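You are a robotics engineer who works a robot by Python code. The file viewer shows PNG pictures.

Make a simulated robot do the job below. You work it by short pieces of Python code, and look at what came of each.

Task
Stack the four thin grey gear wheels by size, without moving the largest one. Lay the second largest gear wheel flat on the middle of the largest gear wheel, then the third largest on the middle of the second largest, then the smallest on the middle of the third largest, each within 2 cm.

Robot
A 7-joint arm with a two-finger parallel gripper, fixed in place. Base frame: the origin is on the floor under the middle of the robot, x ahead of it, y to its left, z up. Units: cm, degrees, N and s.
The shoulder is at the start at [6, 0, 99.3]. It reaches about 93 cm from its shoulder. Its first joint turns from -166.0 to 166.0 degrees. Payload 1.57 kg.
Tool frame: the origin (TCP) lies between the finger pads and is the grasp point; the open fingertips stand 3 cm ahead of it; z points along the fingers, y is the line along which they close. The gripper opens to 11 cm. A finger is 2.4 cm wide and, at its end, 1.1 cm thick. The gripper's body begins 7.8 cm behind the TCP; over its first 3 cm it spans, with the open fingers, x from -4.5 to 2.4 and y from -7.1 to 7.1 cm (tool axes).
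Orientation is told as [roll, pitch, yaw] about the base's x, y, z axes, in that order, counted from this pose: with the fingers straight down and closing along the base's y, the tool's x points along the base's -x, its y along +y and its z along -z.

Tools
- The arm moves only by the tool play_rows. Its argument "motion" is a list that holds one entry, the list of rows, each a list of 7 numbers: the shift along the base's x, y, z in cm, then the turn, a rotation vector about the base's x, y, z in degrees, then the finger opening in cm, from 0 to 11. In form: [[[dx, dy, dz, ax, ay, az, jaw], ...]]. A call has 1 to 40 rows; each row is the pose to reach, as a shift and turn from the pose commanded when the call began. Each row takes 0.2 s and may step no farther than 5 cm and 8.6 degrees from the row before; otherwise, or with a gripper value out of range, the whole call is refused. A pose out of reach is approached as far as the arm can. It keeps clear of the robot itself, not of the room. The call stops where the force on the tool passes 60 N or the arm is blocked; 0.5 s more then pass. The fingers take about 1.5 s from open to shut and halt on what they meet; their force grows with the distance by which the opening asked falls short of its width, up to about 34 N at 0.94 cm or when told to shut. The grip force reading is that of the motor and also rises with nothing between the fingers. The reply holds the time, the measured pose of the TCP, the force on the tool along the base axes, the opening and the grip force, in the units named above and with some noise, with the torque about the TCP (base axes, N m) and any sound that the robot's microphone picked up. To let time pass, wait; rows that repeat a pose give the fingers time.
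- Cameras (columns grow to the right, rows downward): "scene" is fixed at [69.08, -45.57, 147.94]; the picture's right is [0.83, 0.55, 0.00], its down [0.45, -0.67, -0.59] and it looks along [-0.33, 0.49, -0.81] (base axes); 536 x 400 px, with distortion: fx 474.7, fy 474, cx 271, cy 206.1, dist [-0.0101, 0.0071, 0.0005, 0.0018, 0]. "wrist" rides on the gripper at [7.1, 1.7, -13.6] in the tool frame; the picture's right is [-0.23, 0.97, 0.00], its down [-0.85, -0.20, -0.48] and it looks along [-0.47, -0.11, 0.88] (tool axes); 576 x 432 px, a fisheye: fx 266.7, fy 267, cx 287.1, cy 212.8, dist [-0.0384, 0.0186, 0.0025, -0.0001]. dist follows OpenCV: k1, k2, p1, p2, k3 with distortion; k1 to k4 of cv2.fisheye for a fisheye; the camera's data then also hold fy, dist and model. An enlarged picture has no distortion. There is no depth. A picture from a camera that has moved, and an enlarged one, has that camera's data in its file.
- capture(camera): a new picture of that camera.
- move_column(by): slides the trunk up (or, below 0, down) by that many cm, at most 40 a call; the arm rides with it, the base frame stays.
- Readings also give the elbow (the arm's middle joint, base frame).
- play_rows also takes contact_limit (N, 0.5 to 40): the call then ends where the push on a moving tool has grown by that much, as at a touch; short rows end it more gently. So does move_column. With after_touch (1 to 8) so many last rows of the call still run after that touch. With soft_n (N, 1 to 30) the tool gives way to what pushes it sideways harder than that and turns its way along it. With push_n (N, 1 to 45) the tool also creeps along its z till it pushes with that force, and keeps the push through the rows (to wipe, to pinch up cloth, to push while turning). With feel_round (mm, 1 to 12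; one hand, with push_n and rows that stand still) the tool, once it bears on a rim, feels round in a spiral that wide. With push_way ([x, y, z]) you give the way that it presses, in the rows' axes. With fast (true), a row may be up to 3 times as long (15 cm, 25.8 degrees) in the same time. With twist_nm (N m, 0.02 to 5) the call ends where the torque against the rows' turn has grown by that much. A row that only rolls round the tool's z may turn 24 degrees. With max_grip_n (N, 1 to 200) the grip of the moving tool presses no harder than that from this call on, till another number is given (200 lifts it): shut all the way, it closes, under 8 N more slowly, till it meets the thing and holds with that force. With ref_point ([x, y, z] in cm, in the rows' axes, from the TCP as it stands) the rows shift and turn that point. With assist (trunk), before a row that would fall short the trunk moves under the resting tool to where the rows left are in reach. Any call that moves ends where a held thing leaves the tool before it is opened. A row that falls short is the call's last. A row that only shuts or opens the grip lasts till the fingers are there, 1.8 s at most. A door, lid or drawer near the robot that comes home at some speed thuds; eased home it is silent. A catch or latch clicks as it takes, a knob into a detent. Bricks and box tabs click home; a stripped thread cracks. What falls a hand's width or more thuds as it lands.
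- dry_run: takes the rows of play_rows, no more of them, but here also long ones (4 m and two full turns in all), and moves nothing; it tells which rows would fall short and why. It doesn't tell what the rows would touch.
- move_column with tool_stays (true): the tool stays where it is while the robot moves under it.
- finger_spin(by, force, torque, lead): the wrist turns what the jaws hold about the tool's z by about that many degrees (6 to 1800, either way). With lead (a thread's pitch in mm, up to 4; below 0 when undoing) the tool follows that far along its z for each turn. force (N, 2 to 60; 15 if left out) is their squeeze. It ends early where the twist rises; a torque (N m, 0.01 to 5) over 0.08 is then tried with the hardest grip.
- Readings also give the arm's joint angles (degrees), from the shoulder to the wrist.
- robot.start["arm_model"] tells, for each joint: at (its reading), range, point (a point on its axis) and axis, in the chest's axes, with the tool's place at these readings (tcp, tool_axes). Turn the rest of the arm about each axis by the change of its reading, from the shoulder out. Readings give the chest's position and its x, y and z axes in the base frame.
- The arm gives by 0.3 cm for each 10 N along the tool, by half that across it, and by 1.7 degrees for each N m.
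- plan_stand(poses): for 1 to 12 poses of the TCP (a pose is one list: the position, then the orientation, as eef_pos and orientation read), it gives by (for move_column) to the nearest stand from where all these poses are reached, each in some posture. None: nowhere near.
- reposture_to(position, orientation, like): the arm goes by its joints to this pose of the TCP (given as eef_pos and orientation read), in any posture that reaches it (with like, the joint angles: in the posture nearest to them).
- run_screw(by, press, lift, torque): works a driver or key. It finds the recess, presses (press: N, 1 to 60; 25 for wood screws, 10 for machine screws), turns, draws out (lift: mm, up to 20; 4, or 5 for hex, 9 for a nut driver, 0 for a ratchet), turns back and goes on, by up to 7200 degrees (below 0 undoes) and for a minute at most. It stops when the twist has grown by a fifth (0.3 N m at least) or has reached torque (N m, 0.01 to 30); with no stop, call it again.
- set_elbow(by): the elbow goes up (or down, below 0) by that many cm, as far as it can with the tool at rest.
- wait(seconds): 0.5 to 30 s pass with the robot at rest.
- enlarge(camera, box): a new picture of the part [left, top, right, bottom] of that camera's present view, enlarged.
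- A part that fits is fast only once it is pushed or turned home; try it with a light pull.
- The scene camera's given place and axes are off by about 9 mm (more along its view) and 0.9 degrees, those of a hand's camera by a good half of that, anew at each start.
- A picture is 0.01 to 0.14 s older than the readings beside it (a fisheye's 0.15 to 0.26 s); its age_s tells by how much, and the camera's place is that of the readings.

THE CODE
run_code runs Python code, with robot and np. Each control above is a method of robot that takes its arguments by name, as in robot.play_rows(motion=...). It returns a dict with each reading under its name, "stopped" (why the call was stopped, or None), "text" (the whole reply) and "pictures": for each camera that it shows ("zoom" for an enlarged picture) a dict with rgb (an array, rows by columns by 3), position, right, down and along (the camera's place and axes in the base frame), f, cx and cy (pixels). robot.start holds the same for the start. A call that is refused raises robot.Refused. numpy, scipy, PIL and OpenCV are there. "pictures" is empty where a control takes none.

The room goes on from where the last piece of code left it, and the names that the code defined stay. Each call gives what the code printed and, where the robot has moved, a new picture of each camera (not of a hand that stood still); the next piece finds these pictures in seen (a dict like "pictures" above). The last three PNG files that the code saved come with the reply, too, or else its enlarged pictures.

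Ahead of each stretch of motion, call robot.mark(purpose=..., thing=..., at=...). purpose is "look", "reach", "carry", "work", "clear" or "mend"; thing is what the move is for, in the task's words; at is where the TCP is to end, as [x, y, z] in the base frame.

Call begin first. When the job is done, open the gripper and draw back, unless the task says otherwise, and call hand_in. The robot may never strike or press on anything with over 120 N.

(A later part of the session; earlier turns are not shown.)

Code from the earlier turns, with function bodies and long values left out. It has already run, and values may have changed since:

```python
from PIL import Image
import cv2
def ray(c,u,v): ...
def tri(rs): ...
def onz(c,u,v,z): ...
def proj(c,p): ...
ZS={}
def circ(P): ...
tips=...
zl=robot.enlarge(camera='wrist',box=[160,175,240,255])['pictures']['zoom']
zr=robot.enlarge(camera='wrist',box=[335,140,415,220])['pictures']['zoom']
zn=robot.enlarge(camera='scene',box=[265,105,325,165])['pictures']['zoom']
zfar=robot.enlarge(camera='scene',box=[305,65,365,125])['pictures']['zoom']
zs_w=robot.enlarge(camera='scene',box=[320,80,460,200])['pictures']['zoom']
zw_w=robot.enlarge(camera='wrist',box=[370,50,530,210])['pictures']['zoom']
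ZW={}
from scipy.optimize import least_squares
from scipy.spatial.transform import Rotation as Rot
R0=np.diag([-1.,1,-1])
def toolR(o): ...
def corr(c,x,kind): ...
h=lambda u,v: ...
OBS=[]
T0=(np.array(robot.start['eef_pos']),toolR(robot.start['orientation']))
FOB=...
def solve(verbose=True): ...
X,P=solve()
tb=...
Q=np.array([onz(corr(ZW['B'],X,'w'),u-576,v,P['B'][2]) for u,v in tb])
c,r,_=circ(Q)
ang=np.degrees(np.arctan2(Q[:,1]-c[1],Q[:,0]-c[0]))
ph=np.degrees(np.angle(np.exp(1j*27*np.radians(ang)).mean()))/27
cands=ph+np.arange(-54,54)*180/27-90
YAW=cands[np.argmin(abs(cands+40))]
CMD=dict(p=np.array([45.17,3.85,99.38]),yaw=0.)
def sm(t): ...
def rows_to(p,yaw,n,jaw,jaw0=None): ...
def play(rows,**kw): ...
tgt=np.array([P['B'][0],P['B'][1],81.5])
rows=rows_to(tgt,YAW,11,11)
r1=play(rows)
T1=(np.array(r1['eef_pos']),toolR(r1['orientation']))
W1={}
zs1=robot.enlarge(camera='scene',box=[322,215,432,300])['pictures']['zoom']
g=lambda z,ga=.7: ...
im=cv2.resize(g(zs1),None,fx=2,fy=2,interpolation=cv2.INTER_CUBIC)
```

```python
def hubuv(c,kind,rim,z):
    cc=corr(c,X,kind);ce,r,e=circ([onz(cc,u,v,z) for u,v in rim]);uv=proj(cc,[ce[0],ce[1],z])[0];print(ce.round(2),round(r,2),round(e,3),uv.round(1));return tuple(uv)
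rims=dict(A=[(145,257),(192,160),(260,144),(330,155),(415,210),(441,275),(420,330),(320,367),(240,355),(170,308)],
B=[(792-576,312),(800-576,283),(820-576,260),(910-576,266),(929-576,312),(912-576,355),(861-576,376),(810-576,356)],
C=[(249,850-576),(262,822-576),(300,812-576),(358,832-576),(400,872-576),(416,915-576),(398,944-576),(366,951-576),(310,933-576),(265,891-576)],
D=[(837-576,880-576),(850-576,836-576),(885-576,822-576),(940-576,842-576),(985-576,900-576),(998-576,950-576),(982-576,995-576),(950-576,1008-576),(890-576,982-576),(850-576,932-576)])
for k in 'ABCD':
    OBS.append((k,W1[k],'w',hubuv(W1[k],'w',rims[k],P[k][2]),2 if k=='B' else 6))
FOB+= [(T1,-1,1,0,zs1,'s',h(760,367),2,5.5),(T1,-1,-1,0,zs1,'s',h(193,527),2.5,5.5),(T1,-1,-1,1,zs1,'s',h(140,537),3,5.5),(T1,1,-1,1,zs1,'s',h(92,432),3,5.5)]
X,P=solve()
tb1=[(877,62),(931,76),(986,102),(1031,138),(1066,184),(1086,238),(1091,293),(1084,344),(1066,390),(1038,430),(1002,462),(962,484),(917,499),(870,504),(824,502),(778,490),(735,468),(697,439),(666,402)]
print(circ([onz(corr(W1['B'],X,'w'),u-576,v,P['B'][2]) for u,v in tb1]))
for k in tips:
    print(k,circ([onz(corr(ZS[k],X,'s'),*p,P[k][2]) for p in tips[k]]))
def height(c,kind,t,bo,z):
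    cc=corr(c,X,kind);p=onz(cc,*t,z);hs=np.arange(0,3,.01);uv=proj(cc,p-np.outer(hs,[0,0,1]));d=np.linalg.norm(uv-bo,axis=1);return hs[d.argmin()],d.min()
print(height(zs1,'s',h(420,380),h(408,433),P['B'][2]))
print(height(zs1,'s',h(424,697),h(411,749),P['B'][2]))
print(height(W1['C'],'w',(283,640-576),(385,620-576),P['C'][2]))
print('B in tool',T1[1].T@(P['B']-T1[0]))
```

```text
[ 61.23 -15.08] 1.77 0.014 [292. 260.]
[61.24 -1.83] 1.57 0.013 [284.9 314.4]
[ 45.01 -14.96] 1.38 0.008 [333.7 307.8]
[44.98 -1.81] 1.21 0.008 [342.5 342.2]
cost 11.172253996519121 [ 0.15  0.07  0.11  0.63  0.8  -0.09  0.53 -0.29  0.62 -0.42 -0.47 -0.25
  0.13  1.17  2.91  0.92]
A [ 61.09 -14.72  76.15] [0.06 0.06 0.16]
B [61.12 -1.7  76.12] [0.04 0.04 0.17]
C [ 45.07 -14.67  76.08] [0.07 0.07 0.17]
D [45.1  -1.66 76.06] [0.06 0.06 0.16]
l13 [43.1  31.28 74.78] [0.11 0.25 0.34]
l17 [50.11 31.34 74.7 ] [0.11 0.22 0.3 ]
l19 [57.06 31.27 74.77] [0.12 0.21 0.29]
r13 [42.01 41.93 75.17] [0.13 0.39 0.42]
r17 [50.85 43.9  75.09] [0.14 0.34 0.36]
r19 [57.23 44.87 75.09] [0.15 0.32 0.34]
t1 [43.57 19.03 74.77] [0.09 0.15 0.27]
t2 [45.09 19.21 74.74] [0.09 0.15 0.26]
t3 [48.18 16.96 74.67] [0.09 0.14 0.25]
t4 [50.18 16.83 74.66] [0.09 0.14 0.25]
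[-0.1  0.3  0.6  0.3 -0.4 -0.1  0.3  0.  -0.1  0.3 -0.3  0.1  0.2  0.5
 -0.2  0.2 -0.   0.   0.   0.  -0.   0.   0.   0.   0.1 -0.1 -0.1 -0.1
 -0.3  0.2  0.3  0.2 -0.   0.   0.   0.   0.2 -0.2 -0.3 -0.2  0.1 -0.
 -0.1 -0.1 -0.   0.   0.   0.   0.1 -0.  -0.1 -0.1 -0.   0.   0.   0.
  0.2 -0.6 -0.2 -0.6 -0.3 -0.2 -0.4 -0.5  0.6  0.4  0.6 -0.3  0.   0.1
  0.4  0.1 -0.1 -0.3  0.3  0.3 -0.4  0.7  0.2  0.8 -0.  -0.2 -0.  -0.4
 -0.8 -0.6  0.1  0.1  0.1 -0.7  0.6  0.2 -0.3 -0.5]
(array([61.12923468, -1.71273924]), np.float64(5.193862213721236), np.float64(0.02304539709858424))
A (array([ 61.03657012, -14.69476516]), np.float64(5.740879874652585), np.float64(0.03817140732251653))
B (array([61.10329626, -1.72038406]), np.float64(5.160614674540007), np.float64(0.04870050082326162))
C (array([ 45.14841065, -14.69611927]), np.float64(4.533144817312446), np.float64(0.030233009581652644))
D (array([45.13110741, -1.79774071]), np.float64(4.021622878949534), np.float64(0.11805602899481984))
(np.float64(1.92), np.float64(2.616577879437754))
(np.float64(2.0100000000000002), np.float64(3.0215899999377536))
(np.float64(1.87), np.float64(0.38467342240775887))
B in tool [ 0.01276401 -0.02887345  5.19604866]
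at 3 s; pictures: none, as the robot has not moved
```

```python
robot.mark(purpose='reach',thing='second largest gear wheel',at=[61.12,-1.7,77.55])
r=play(rows_to(CMD['p']+[-0.03,-0.01,-3.77],YAW,6,11),contact_limit=5)
if r['stopped'] is None:
    r=play([[0,0,0,0,0,0,9.0]]*2)
```

```text
clock: 4.8
eef_pos: [61.11, -1.59, 77.76]
orientation: [0.0, 0.0, -39.5]
force: [-0.1, -0.4, 0.7]
wrist_torque: [0.04, 0.02, -0.03]
width: 10.99
gripper_force: 0.0
joint angles: [1.6, 34.2, 12.1, 78.8, 0.0, 54.8, 37.8]
elbow: [28.64, -0.8, 120.21]
joints allow a turn about the tool's z of: [130.0, -210.0]
trunk travel left (down, up): [-40.0, 19.0]
chest position: [-0.09, 0.0, 99.32]
chest axes: [[1.0, 0.0, 0.0], [0.0, 1.0, -0.0001], [0.0, 0.0001, 1.0]]
CMD {'p': array([61.14742463, -1.60018449, 77.73      ]), 'yaw': -39.58426842467674}
clock: 5.7
eef_pos: [61.1, -1.59, 77.74]
orientation: [0.0, -0.2, -39.4]
force: [0.2, 0.3, 0.4]
mean force: [-0.08, -0.22, -0.06]
wrist_torque: [-0.18, 0.02, 0.03]
width: 9.92
gripper_force: 31.6
joint angles: [1.6, 34.2, 12.1, 78.8, 0.1, 54.8, 37.8]
elbow: [28.64, -0.8, 120.21]
joints allow a turn about the tool's z of: [130.0, -210.0]
trunk travel left (down, up): [-40.0, 19.0]
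chest position: [-0.09, -0.01, 99.32]
chest axes: [[1.0, 0.0, 0.0], [0.0, 1.0, 0.0], [0.0, 0.0, 1.0]]
CMD {'p': array([61.14742463, -1.60018449, 77.73      ]), 'yaw': -39.58426842467674}
at 6 s; pictures: scene, wrist
```

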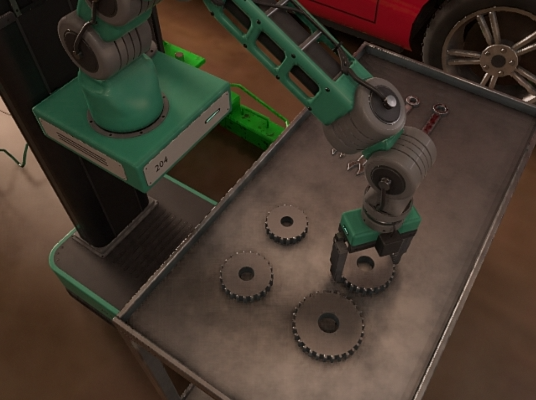

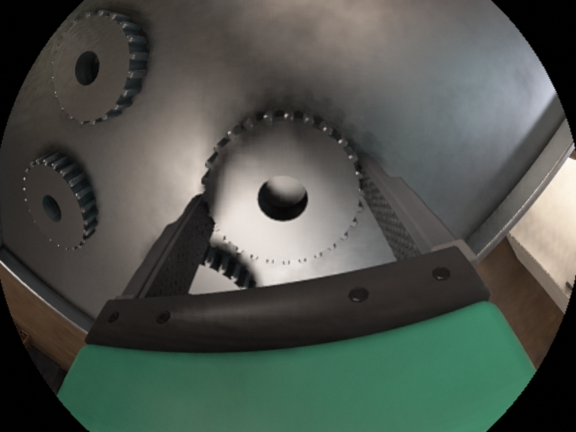

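```python
zs2=robot.enlarge(camera='scene',box=[320,225,420,305])['pictures']['zoom']
zw2=robot.enlarge(camera='wrist',box=[185,95,385,285])['pictures']['zoom']
Image.fromarray(g(zs2)).resize((1072,792),Image.BICUBIC).save('f.png')
Image.fromarray(g(zw2)).resize((1152,1152),Image.BICUBIC).save('w.png')
print(proj(corr(zw2,X,'w'),P['B'])*2+.5)
```

```text
[[565.56753443 662.19205577]]
at 6 s; pictures: f.png, w.png
```

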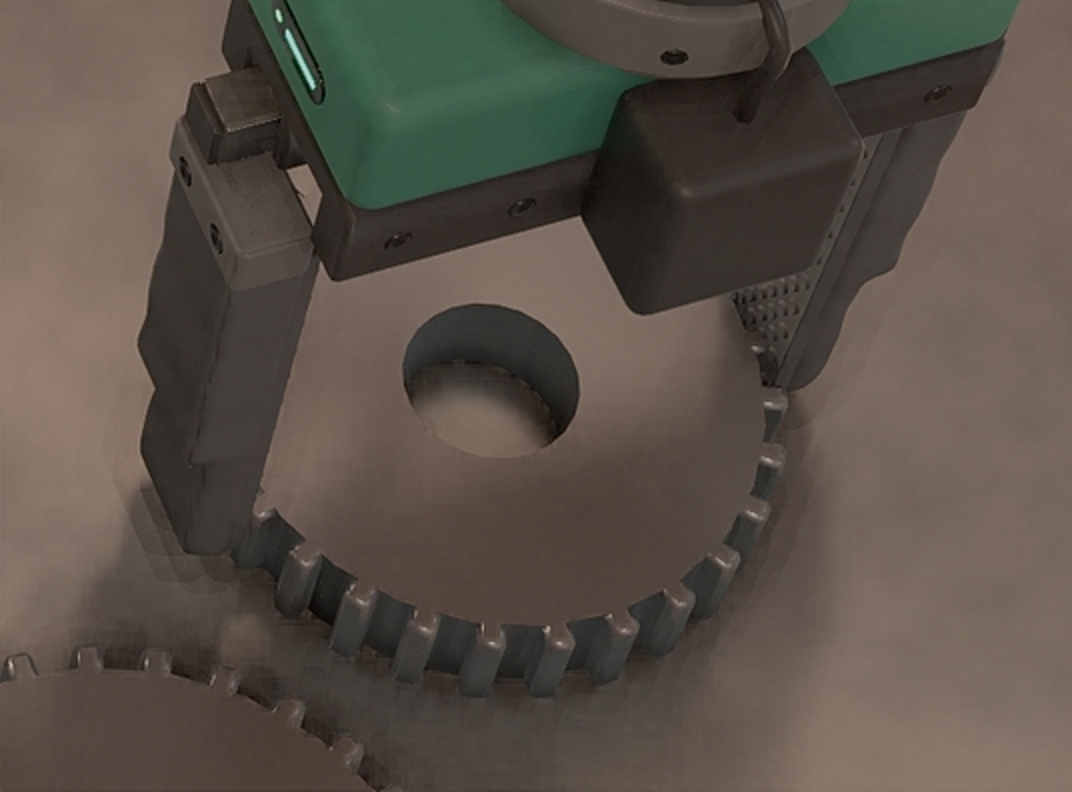

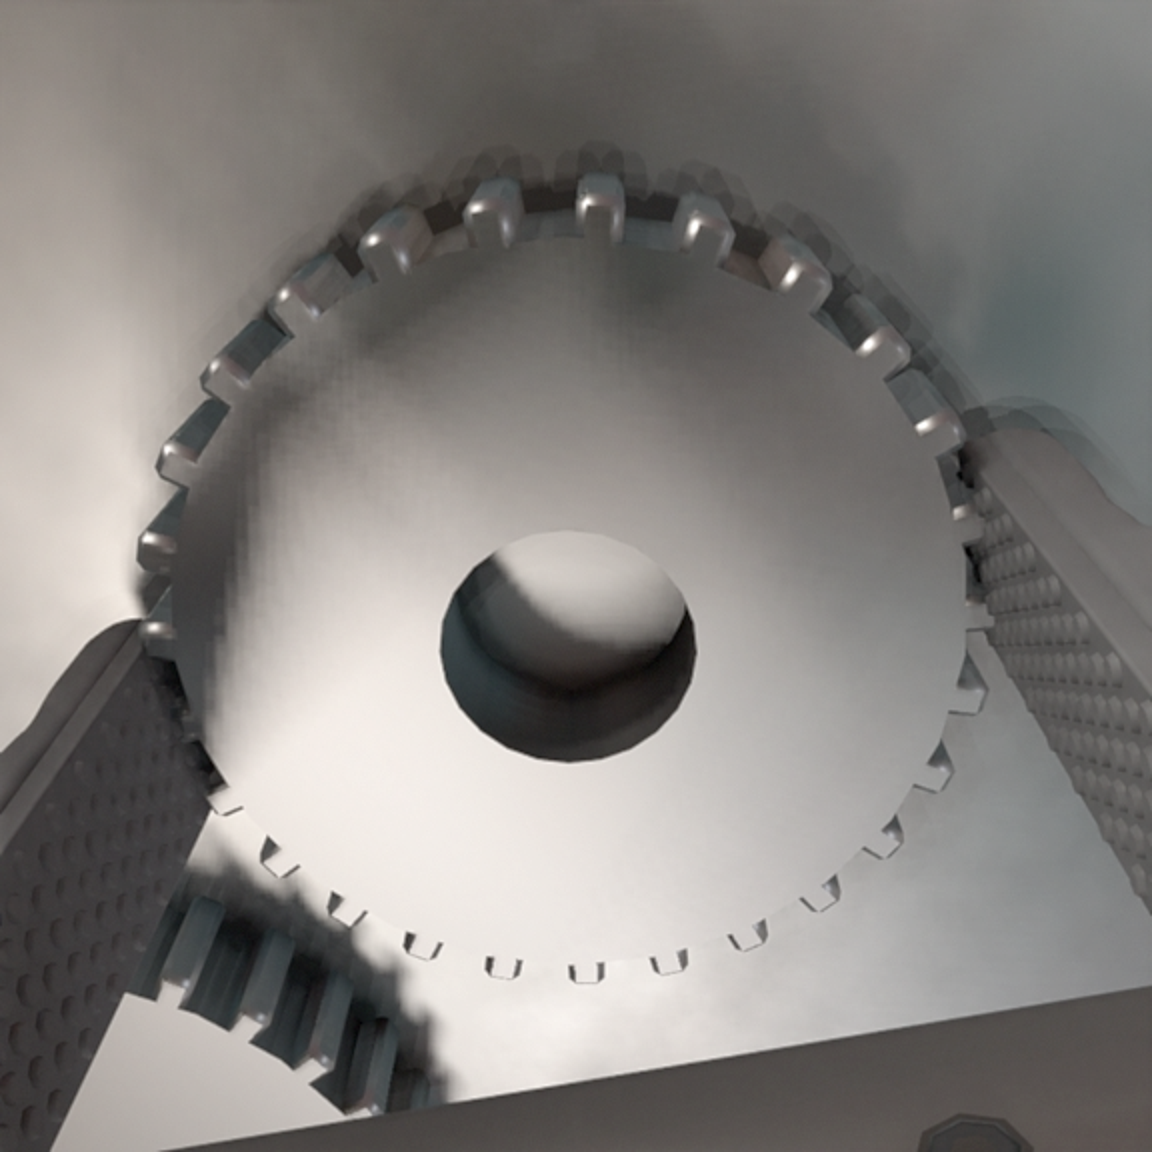

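```python
def arc(p,lift,n,jaw,yaw=None,jaw0=None,up=0.35,xy0=0.2,xy1=0.92,dn=0.65):
    # flowing path: rise to 'lift' (absolute z), travel, sink to p
    p=np.array(p,float);d=p-CMD['p'];yaw=CMD['yaw'] if yaw is None else yaw
    jaw0=jaw if jaw0 is None else jaw0
    c=lambda t:sm(min(1,max(0,t)));rows=[]
    for i in range(1,n+1):
        t=i/n;s=c((t-xy0)/(xy1-xy0))
        z=(lift-CMD['p'][2])*c(t/up)+(p[2]-lift)*c((t-dn)/(1-dn))
        rows.append([d[0]*s,d[1]*s,z,0,0,(yaw-CMD['yaw'])*s,jaw0+(jaw-jaw0)*s])
    return rows
gz=CMD['p'][2]
tgt=np.array([P['A'][0],P['A'][1],gz+1.95+1.5])
rows=arc(tgt,gz+5.0,15,8.5);print(np.round(rows,1)[:,:3].tolist())
robot.mark(purpose='carry',thing='second largest gear wheel',at=[float(tgt[0]),float(tgt[1]),float(gz+1.95)])
r=play(rows)
zs3=robot.enlarge(camera='scene',box=[275,270,395,370])['pictures']['zoom']
zw3=robot.enlarge(camera='wrist',box=[185,95,385,285])['pictures']['zoom']
Image.fromarray(g(zs3)).resize((1072,792),Image.BICUBIC).save('f.png')
Image.fromarray(g(zw3)).resize((1152,1152),Image.BICUBIC).save('w.png')
```

```text
[[-0.0, -0.0, 0.5], [-0.0, -0.0, 1.6], [-0.0, -0.0, 3.0], [-0.0, -0.3, 4.3], [-0.0, -1.2, 5.0], [-0.0, -2.5, 5.0], [-0.0, -4.1, 5.0], [-0.0, -5.8, 5.0], [-0.0, -7.7, 5.0], [-0.0, -9.4, 5.0], [-0.0, -10.9, 4.8], [-0.1, -12.2, 4.4], [-0.1, -12.9, 4.0], [-0.1, -13.1, 3.6], [-0.1, -13.1, 3.5]]
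clock: 8.9
eef_pos: [61.08, -14.65, 81.16]
orientation: [0.0, -0.1, -39.4]
force: [0.6, -0.5, -5.4]
wrist_torque: [0.0, -0.02, -0.01]
width: 9.92
gripper_force: 31.1
joint angles: [14.9, 35.4, 10.1, 73.8, 0.0, 60.7, 24.5]
elbow: [28.23, -5.71, 120.44]
joints allow a turn about the tool's z of: [140.0, -190.0]
trunk travel left (down, up): [-40.0, 19.0]
chest position: [-0.06, -0.02, 99.32]
chest axes: [[1.0, 0.0, -0.0004], [0.0, 1.0, 0.0001], [0.0004, -0.0001, 1.0]]
CMD {'p': array([ 61.08811182, -14.7231482 ,  81.18      ]), 'yaw': -39.58426842467674}
at 9 s; pictures: scene, wrist, f.png, w.png
```

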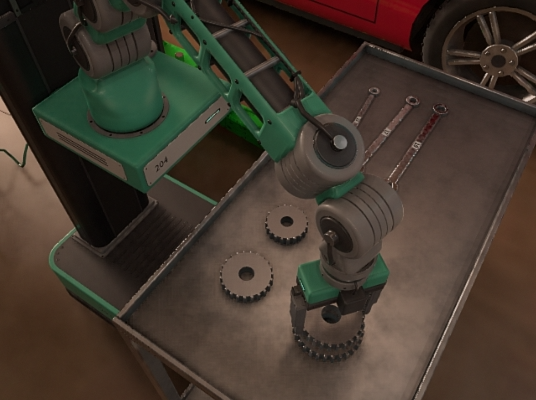

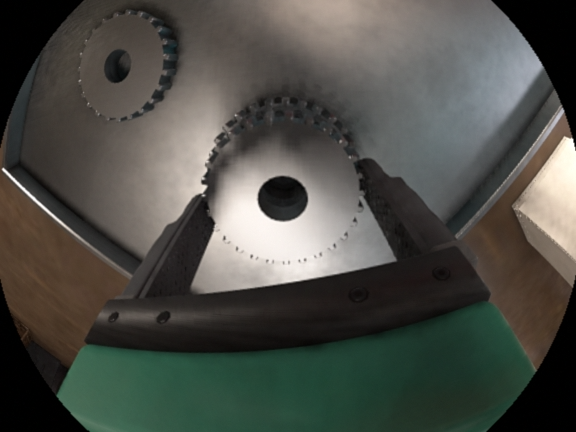

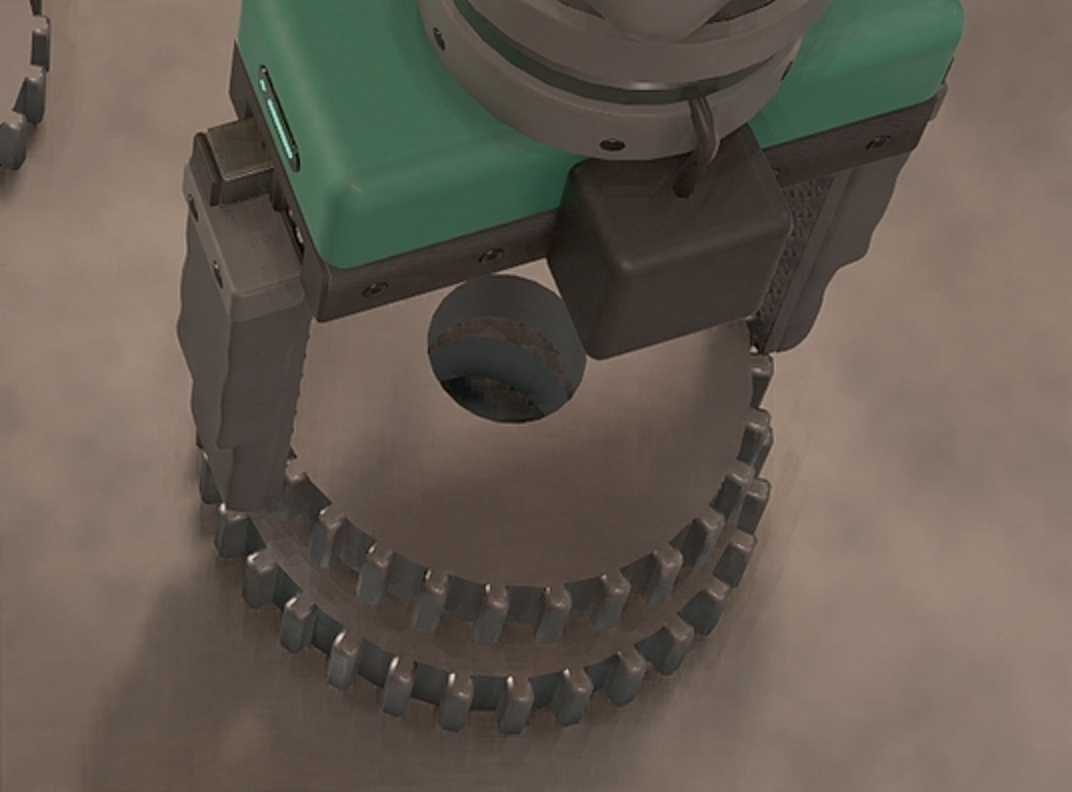

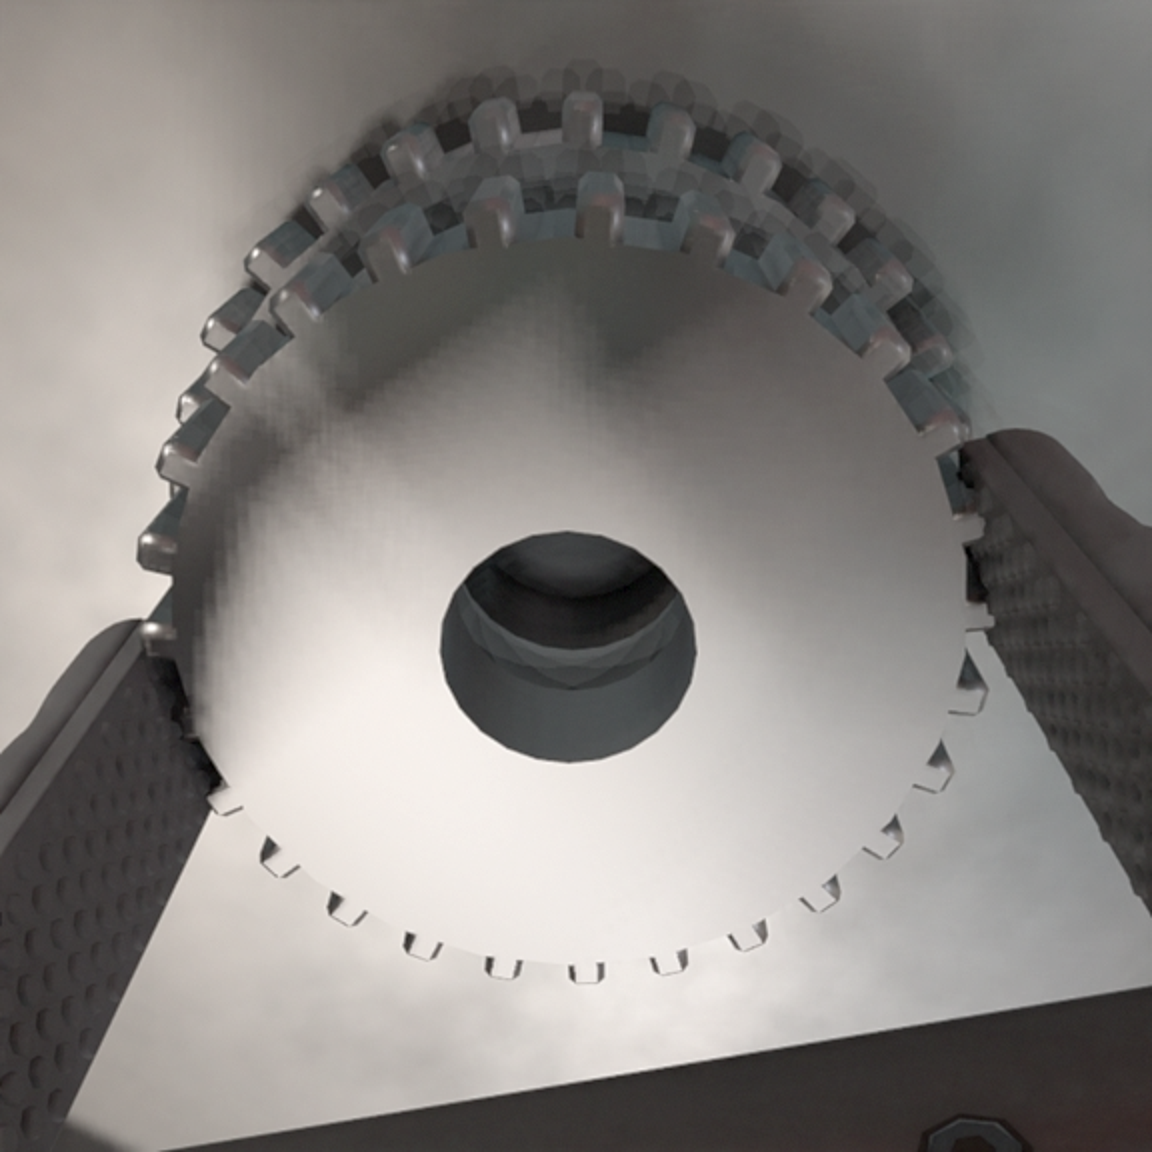

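```python
robot.mark(purpose='carry',thing='second largest gear wheel',at=[61.09,-14.72,79.65])
r=play([[0,0,-d,0,0,0,8.5] for d in (0.3,0.7,1.0,1.2,1.35,1.5,1.65,1.8,1.95,2.1)],contact_limit=4)
```

```text
clock: 11.2
eef_pos: [61.01, -14.46, 79.74]
orientation: [0.0, -0.1, -39.4]
force: [-0.6, 0.0, -4.9]
wrist_torque: [0.0, 0.01, 0.01]
width: 9.92
gripper_force: 31.5
joint angles: [14.9, 36.0, 10.9, 74.1, 0.0, 59.0, 24.6]
elbow: [28.5, -5.84, 120.14]
joints allow a turn about the tool's z of: [140.0, -190.0]
trunk travel left (down, up): [-40.0, 19.0]
chest position: [-0.06, -0.02, 99.32]
chest axes: [[1.0, 0.0, -0.0003], [0.0, 1.0, 0.0001], [0.0003, -0.0001, 1.0]]
stopped in row 9: the force on the tool changed by as much as was asked; the commanded pose now lies on the row's line, as far along as the tool got
CMD {'p': array([ 61.01, -14.46,  79.74]), 'yaw': -39.58426842467674}
at 11 s; pictures: scene, wrist
```

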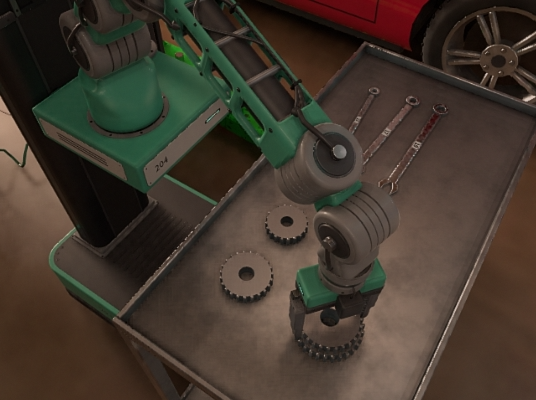

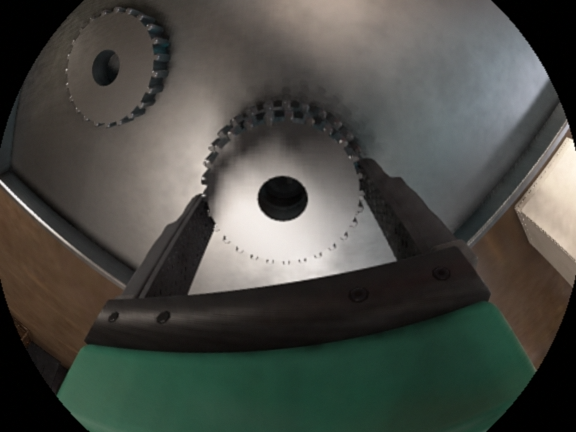

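```python
CMD['p']=np.array([61.09,-14.72,79.72])
tc=[(290,724),(340,738),(386,764),(428,800),(460,843),(480,890),(484,936),(478,978),(460,1014),(430,1041),(393,1058),(351,1064),(307,1058),(261,1043),(218,1018),(181,983),(153,941),(135,896),(130,850),(140,806),(162,769),(196,742),(240,726)]
td=[(886,700),(946,714),(998,748),(1040,795),(1064,853),(1069,913),(1057,970),(1028,1018),(987,1053),(936,1073),(881,1077),(826,1064),(775,1034),(733,991),(706,938),(695,881),(702,822),(728,769),(770,728),(826,704)]
YW={}
for k,t,off in (('C',tc,(0,576)),('D',td,(576,576))):
    Q=np.array([onz(corr(ZW[k],X,'w'),u-off[0],v-off[1],P[k][2]) for u,v in t]);c,rr,_=circ(Q);n=len(t)
    ang=np.arctan2(Q[:,1]-c[1],Q[:,0]-c[0]);m=np.exp(1j*n*ang).mean();ph=np.degrees(np.angle(m))/n
    cands=(ph+np.arange(-50,50)*180/n-90) if n%2 else (ph+(np.arange(-25,25)+.5)*360/n-90)
    YW[k]=cands[np.argmin(abs(cands+40))];print(k,c,rr,abs(m),YW[k])
robot.mark(purpose='clear',thing='second largest gear wheel',at=[61.09,-14.72,83.5])
r=play([[0,0,0,0,0,0,11]])
if r['width']>10.8:
    tgt=np.array([P['C'][0],P['C'][1],81.0])
    rows=arc(tgt,84.0,14,11,yaw=YW['C'],up=0.32,xy0=0.27,xy1=0.92,dn=0.68);print(np.round(rows,1)[:,:3].tolist())
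    robot.mark(purpose='reach',thing='third largest gear wheel',at=[float(tgt[0]),float(tgt[1]),77.6])
    r=play(rows)
    T=(np.array(r['eef_pos']),toolR(r['orientation']))
    zw=robot.enlarge(camera='wrist',box=[185,85,385,285])['pictures']['zoom']
    zs=robot.enlarge(camera='scene',box=[195,210,395,370])['pictures']['zoom']
    Image.fromarray(g(zs)).resize((1072,792),Image.BICUBIC).save('f.png')
    Image.fromarray(g(zw)).resize((1152,1152),Image.BICUBIC).save('w.png')
    print(proj(corr(zw,X,'w'),P['C'])*2+.5)
```

```text
C [ 45.04934085 -14.63227107] 4.422320522334225 0.9921391348451741 -39.49652695473132
D [45.10853723 -1.64041986] 3.8312736991722667 0.9941312387695889 -45.062284599346306
clock: 11.9
eef_pos: [61.04, -14.46, 79.76]
orientation: [0.0, -0.2, -39.4]
force: [0.1, 0.9, 0.6]
mean force: [0.01, 0.34, -1.24]
wrist_torque: [0.0, 0.01, -0.01]
width: 11.01
gripper_force: 0.1
joint angles: [14.8, 36.1, 10.8, 74.0, 0.1, 59.0, 24.5]
elbow: [28.5, -5.84, 120.14]
joints allow a turn about the tool's z of: [140.0, -190.0]
trunk travel left (down, up): [-40.0, 19.0]
chest position: [-0.09, -0.01, 99.33]
chest axes: [[1.0, 0.0, 0.0], [0.0, 1.0, 0.0], [0.0, 0.0, 1.0]]
CMD {'p': array([ 61.09, -14.72,  79.72]), 'yaw': -39.58426842467674}
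[[-0.0, 0.0, 0.5], [-0.0, 0.0, 1.8], [-0.0, 0.0, 3.2], [-0.0, 0.0, 4.1], [-0.8, 0.0, 4.3], [-2.4, 0.0, 4.3], [-4.6, 0.0, 4.3], [-7.1, 0.0, 4.3], [-9.8, 0.0, 4.3], [-12.2, 0.0, 4.2], [-14.3, 0.0, 3.5], [-15.6, 0.1, 2.5], [-16.0, 0.1, 1.7], [-16.0, 0.1, 1.3]]
clock: 15.2
eef_pos: [44.99, -14.63, 80.98]
orientation: [0.0, -0.1, -39.4]
force: [-0.1, -0.2, -0.6]
wrist_torque: [0.03, 0.0, 0.0]
width: 11.01
gripper_force: 0.1
joint angles: [20.6, 6.3, 18.8, 107.1, 0.0, 47.7, 18.8]
elbow: [16.94, -4.31, 127.41]
joints allow a turn about the tool's z of: [150.0, -190.0]
trunk travel left (down, up): [-40.0, 19.0]
chest position: [-0.1, -0.01, 99.32]
chest axes: [[1.0, 0.0, 0.0001], [0.0, 1.0, -0.0001], [-0.0001, 0.0001, 1.0]]
CMD {'p': array([ 45.07070986, -14.66749905,  81.        ]), 'yaw': -39.49652695473132}
[[572.39680524 596.31947481]]
at 15 s; pictures: scene, wrist, f.png, w.png
```

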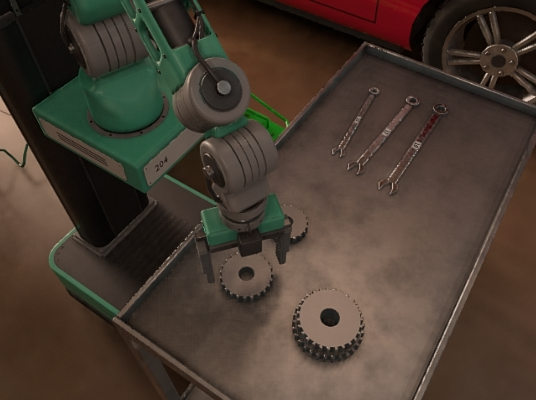

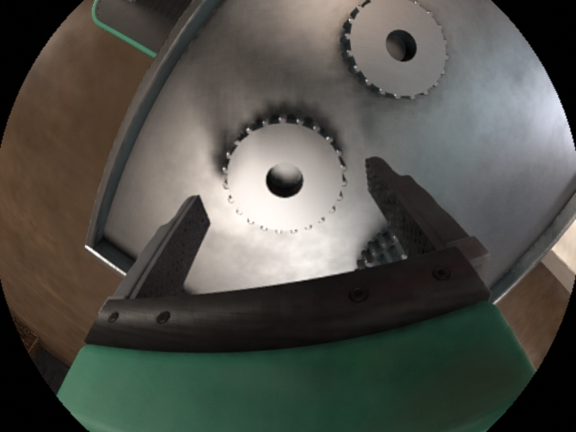

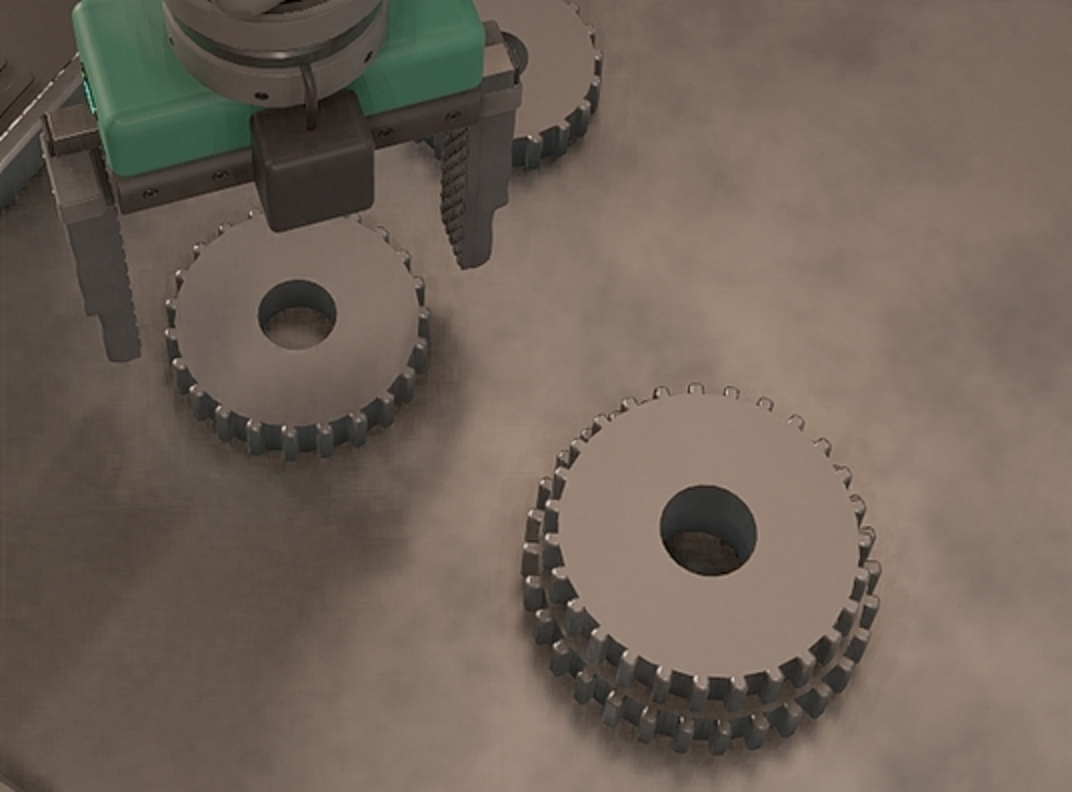

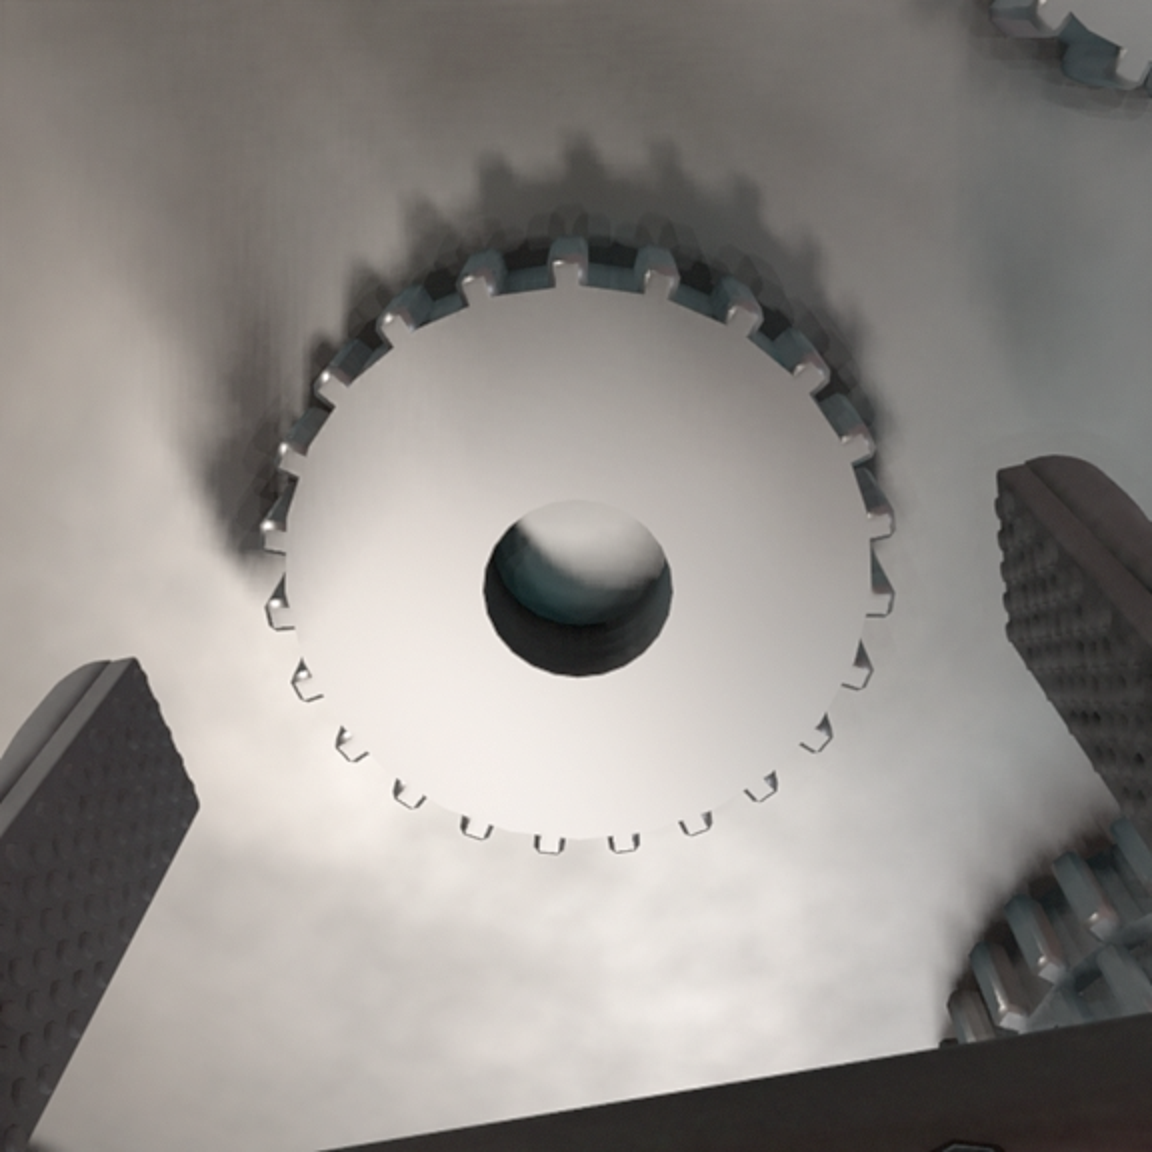

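```python
Bp=onz(corr(zs,X,'s'),*h(708.5,530),78.1);Cp=onz(corr(zw,X,'w'),*h(578,591),76.1);print(Bp,Cp, T[1].T@(Cp-T[0]))
robot.mark(purpose='reach',thing='third largest gear wheel',at=[45.05,-14.6,77.65])
r=play(rows_to([45.07,-14.62,77.65],YW['C'],6,11),contact_limit=5)
if r['stopped'] is None:
    r=play([[0,0,0,0,0,0,7.5]])
    if 8.4<r['width']<9.3 and r['gripper_force']>20:
        gz=CMD['p'][2]
        tgt=np.array([P['A'][0],P['A'][1],gz+4.0+1.2])
        rows=arc(tgt,gz+6.8,16,7.5,up=0.38,xy0=0.2,xy1=0.92,dn=0.7);print(np.round(rows,1)[:,:3].tolist())
        robot.mark(purpose='carry',thing='third largest gear wheel',at=[float(tgt[0]),float(tgt[1]),float(gz+4)])
        r=play(rows)
zs3=robot.enlarge(camera='scene',box=[275,260,395,370])['pictures']['zoom']
zw3=robot.enlarge(camera='wrist',box=[185,95,385,285])['pictures']['zoom']
Image.fromarray(g(zs3)).resize((1072,792),Image.BICUBIC).save('f.png')
Image.fromarray(g(zw3)).save('w.png')
```

```text
[ 61.01835488 -14.64059003  78.1       ] [ 45.07846709 -14.54500814  76.1       ] [-0.00589734  0.12182882  4.88001773]
clock: 17.2
eef_pos: [44.91, -14.58, 77.73]
orientation: [0.0, -0.1, -39.4]
force: [-0.5, 0.2, 0.1]
wrist_torque: [0.02, 0.01, 0.0]
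width: 11.01
gripper_force: 0.1
joint angles: [20.6, 9.1, 20.9, 106.8, 0.0, 43.2, 18.9]
elbow: [18.6, -4.89, 126.32]
joints allow a turn about the tool's z of: [150.0, -190.0]
trunk travel left (down, up): [-40.0, 19.0]
chest position: [-0.09, -0.01, 99.32]
chest axes: [[1.0, 0.0, 0.0], [0.0, 1.0, 0.0], [0.0, 0.0, 1.0]]
CMD {'p': array([ 45.07, -14.62,  77.65]), 'yaw': -39.49652695473132}
clock: 18.2
eef_pos: [44.92, -14.57, 77.72]
orientation: [0.0, -0.1, -39.4]
force: [0.3, 1.1, 0.0]
mean force: [0.19, 0.09, 0.11]
wrist_torque: [0.09, -0.12, -0.05]
width: 8.81
gripper_force: 33.4
joint angles: [20.5, 9.1, 20.9, 106.8, 0.0, 43.2, 18.9]
elbow: [18.6, -4.89, 126.32]
joints allow a turn about the tool's z of: [150.0, -190.0]
trunk travel left (down, up): [-40.0, 19.0]
chest position: [-0.09, -0.01, 99.32]
chest axes: [[1.0, 0.0, 0.0], [0.0, 1.0, 0.0], [0.0, 0.0, 1.0]]
CMD {'p': array([ 45.07, -14.62,  77.65]), 'yaw': -39.49652695473132}
[[0.0, -0.0, 0.5], [0.0, -0.0, 1.7], [0.0, -0.0, 3.3], [0.2, -0.0, 5.0], [1.1, -0.0, 6.2], [2.4, -0.0, 6.8], [4.1, -0.0, 6.8], [6.0, -0.0, 6.8], [8.1, -0.1, 6.8], [10.2, -0.1, 6.8], [12.1, -0.1, 6.8], [13.8, -0.1, 6.7], [15.1, -0.1, 6.3], [15.8, -0.1, 5.8], [16.0, -0.1, 5.4], [16.0, -0.1, 5.2]]
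clock: 21.8
eef_pos: [61.04, -14.74, 82.79]
orientation: [0.0, -0.1, -39.4]
force: [-0.2, -0.1, -4.5]
wrist_torque: [-0.01, -0.02, 0.01]
width: 8.8
gripper_force: 34.3
joint angles: [15.0, 33.8, 11.0, 72.5, 0.0, 62.7, 24.4]
elbow: [27.56, -5.65, 120.83]
joints allow a turn about the tool's z of: [140.0, -190.0]
trunk travel left (down, up): [-40.0, 19.0]
chest position: [-0.06, -0.02, 99.32]
chest axes: [[1.0, 0.0, -0.0004], [0.0, 1.0, 0.0001], [0.0004, -0.0001, 1.0]]
CMD {'p': array([ 61.08811182, -14.7231482 ,  82.85      ]), 'yaw': -39.49652695473132}
at 22 s; pictures: scene, wrist, f.png, w.png
```

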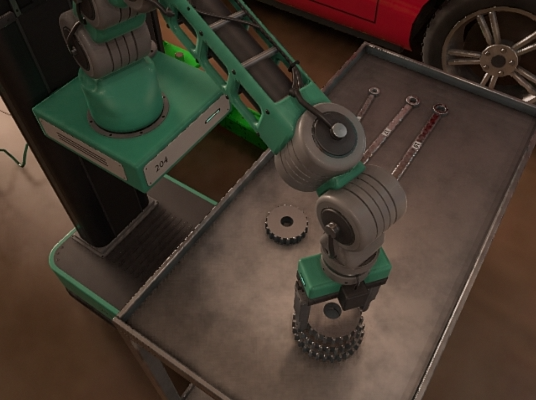

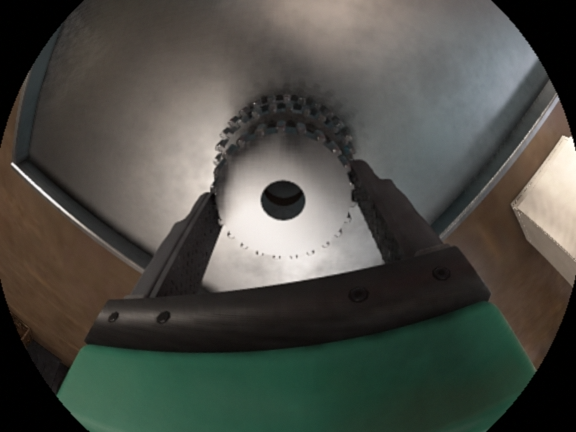

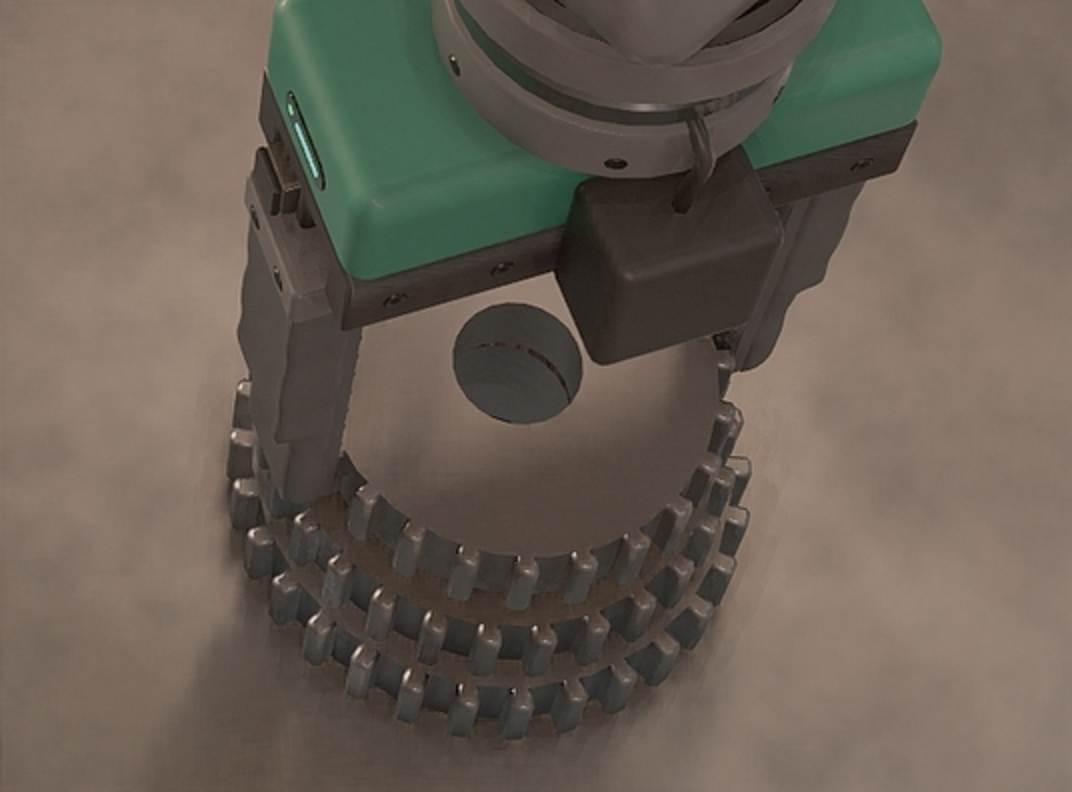

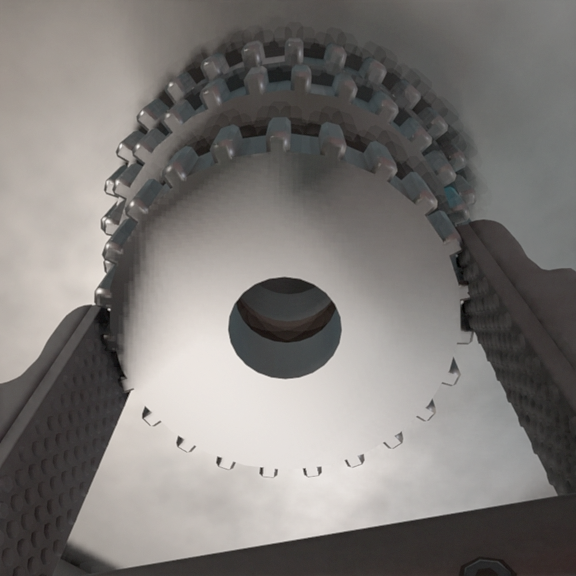

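```python
robot.mark(purpose='carry',thing='third largest gear wheel',at=[61.09,-14.72,81.7])
r=play([[0,0,-d,0,0,0,7.5] for d in (0.3,0.6,0.85,1.0,1.15,1.3,1.45,1.6,1.75)],contact_limit=4)
if r['stopped'] and abs(r['eef_pos'][2]-81.72)<0.3:
    CMD['p']=np.array([61.09,-14.72,r['eef_pos'][2]])
    robot.mark(purpose='clear',thing='third largest gear wheel',at=[61.09,-14.72,85.8])
    r=play([[0,0,0,0,0,0,10.4]])
    if r['width']>10.2:
        tgt=np.array([P['D'][0],P['D'][1],81.0])
        rows=arc(tgt,85.8,15,10.4,yaw=YW['D'],up=0.3,xy0=0.25,xy1=0.92,dn=0.62);print(np.round(rows,1)[:,:3].tolist())
        robot.mark(purpose='reach',thing='smallest gear wheel',at=[float(tgt[0]),float(tgt[1]),77.65])
        r=play(rows)
        T=(np.array(r['eef_pos']),toolR(r['orientation']))
        zw=robot.enlarge(camera='wrist',box=[185,85,385,285])['pictures']['zoom']
        zs=robot.enlarge(camera='scene',box=[215,190,395,370])['pictures']['zoom']
        Image.fromarray(g(zs)).resize((1072,792),Image.BICUBIC).save('f.png')
        Image.fromarray(g(zw)).save('w.png')
        print(proj(corr(zw,X,'w'),P['D']))
```

```text
clock: 23.9
eef_pos: [60.97, -14.67, 81.67]
orientation: [0.0, -0.1, -39.4]
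force: [0.0, -0.5, -4.8]
wrist_torque: [0.02, -0.01, -0.03]
width: 8.8
gripper_force: 33.7
joint angles: [14.9, 34.4, 11.6, 72.6, 0.0, 61.5, 24.5]
elbow: [27.66, -5.56, 120.21]
joints allow a turn about the tool's z of: [140.0, -190.0]
trunk travel left (down, up): [-40.0, 19.0]
chest position: [-0.06, -0.02, 99.32]
chest axes: [[1.0, 0.0, -0.0003], [0.0, 1.0, 0.0001], [0.0003, -0.0001, 1.0]]
stopped in row 8: the force on the tool changed by as much as was asked; the commanded pose now lies on the row's line, as far along as the tool got
CMD {'p': array([ 60.97, -14.67,  81.67]), 'yaw': -39.49652695473132}
clock: 24.8
eef_pos: [60.99, -14.68, 81.68]
orientation: [0.0, -0.1, -39.4]
force: [-0.3, 0.6, 0.6]
mean force: [-0.03, -0.05, -1.49]
wrist_torque: [-0.01, 0.0, 0.04]
width: 10.38
gripper_force: 0.1
joint angles: [14.9, 34.4, 11.6, 72.5, 0.0, 61.5, 24.5]
elbow: [27.66, -5.56, 120.21]
joints allow a turn about the tool's z of: [140.0, -190.0]
trunk travel left (down, up): [-40.0, 19.0]
chest position: [-0.09, -0.01, 99.32]
chest axes: [[1.0, 0.0, 0.0], [0.0, 1.0, 0.0], [0.0, 0.0, 1.0]]
CMD {'p': array([ 61.09, -14.72,  81.67]), 'yaw': -39.49652695473132}
[[-0.0, 0.0, 0.5], [-0.0, 0.0, 1.7], [-0.0, 0.0, 3.1], [-0.0, 0.0, 4.0], [-0.7, 0.6, 4.1], [-2.0, 1.7, 4.1], [-3.9, 3.2, 4.1], [-6.2, 5.0, 4.1], [-8.5, 7.0, 4.1], [-10.9, 8.9, 3.9], [-13.0, 10.6, 3.1], [-14.6, 12.0, 1.9], [-15.7, 12.8, 0.7], [-16.0, 13.1, -0.3], [-16.0, 13.1, -0.7]]
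clock: 28.3
eef_pos: [45.16, -1.73, 81.07]
orientation: [0.2, -0.1, -45.0]
force: [-0.2, 0.3, 0.5]
wrist_torque: [0.02, -0.01, 0.0]
width: 10.38
gripper_force: 0.1
joint angles: [2.5, 0.7, 21.3, 111.2, -0.1, 46.6, 42.5]
elbow: [15.68, -0.31, 128.12]
joints allow a turn about the tool's z of: [130.0, -210.0]
trunk travel left (down, up): [-40.0, 19.0]
chest position: [-0.09, 0.0, 99.32]
chest axes: [[1.0, 0.0, 0.0], [0.0, 1.0, -0.0001], [0.0, 0.0001, 1.0]]
CMD {'p': array([45.09970454, -1.65758543, 81.        ]), 'yaw': -45.062284599346306}
[[286.88670284 291.23241319]]
at 28 s; pictures: scene, wrist, f.png, w.png
```

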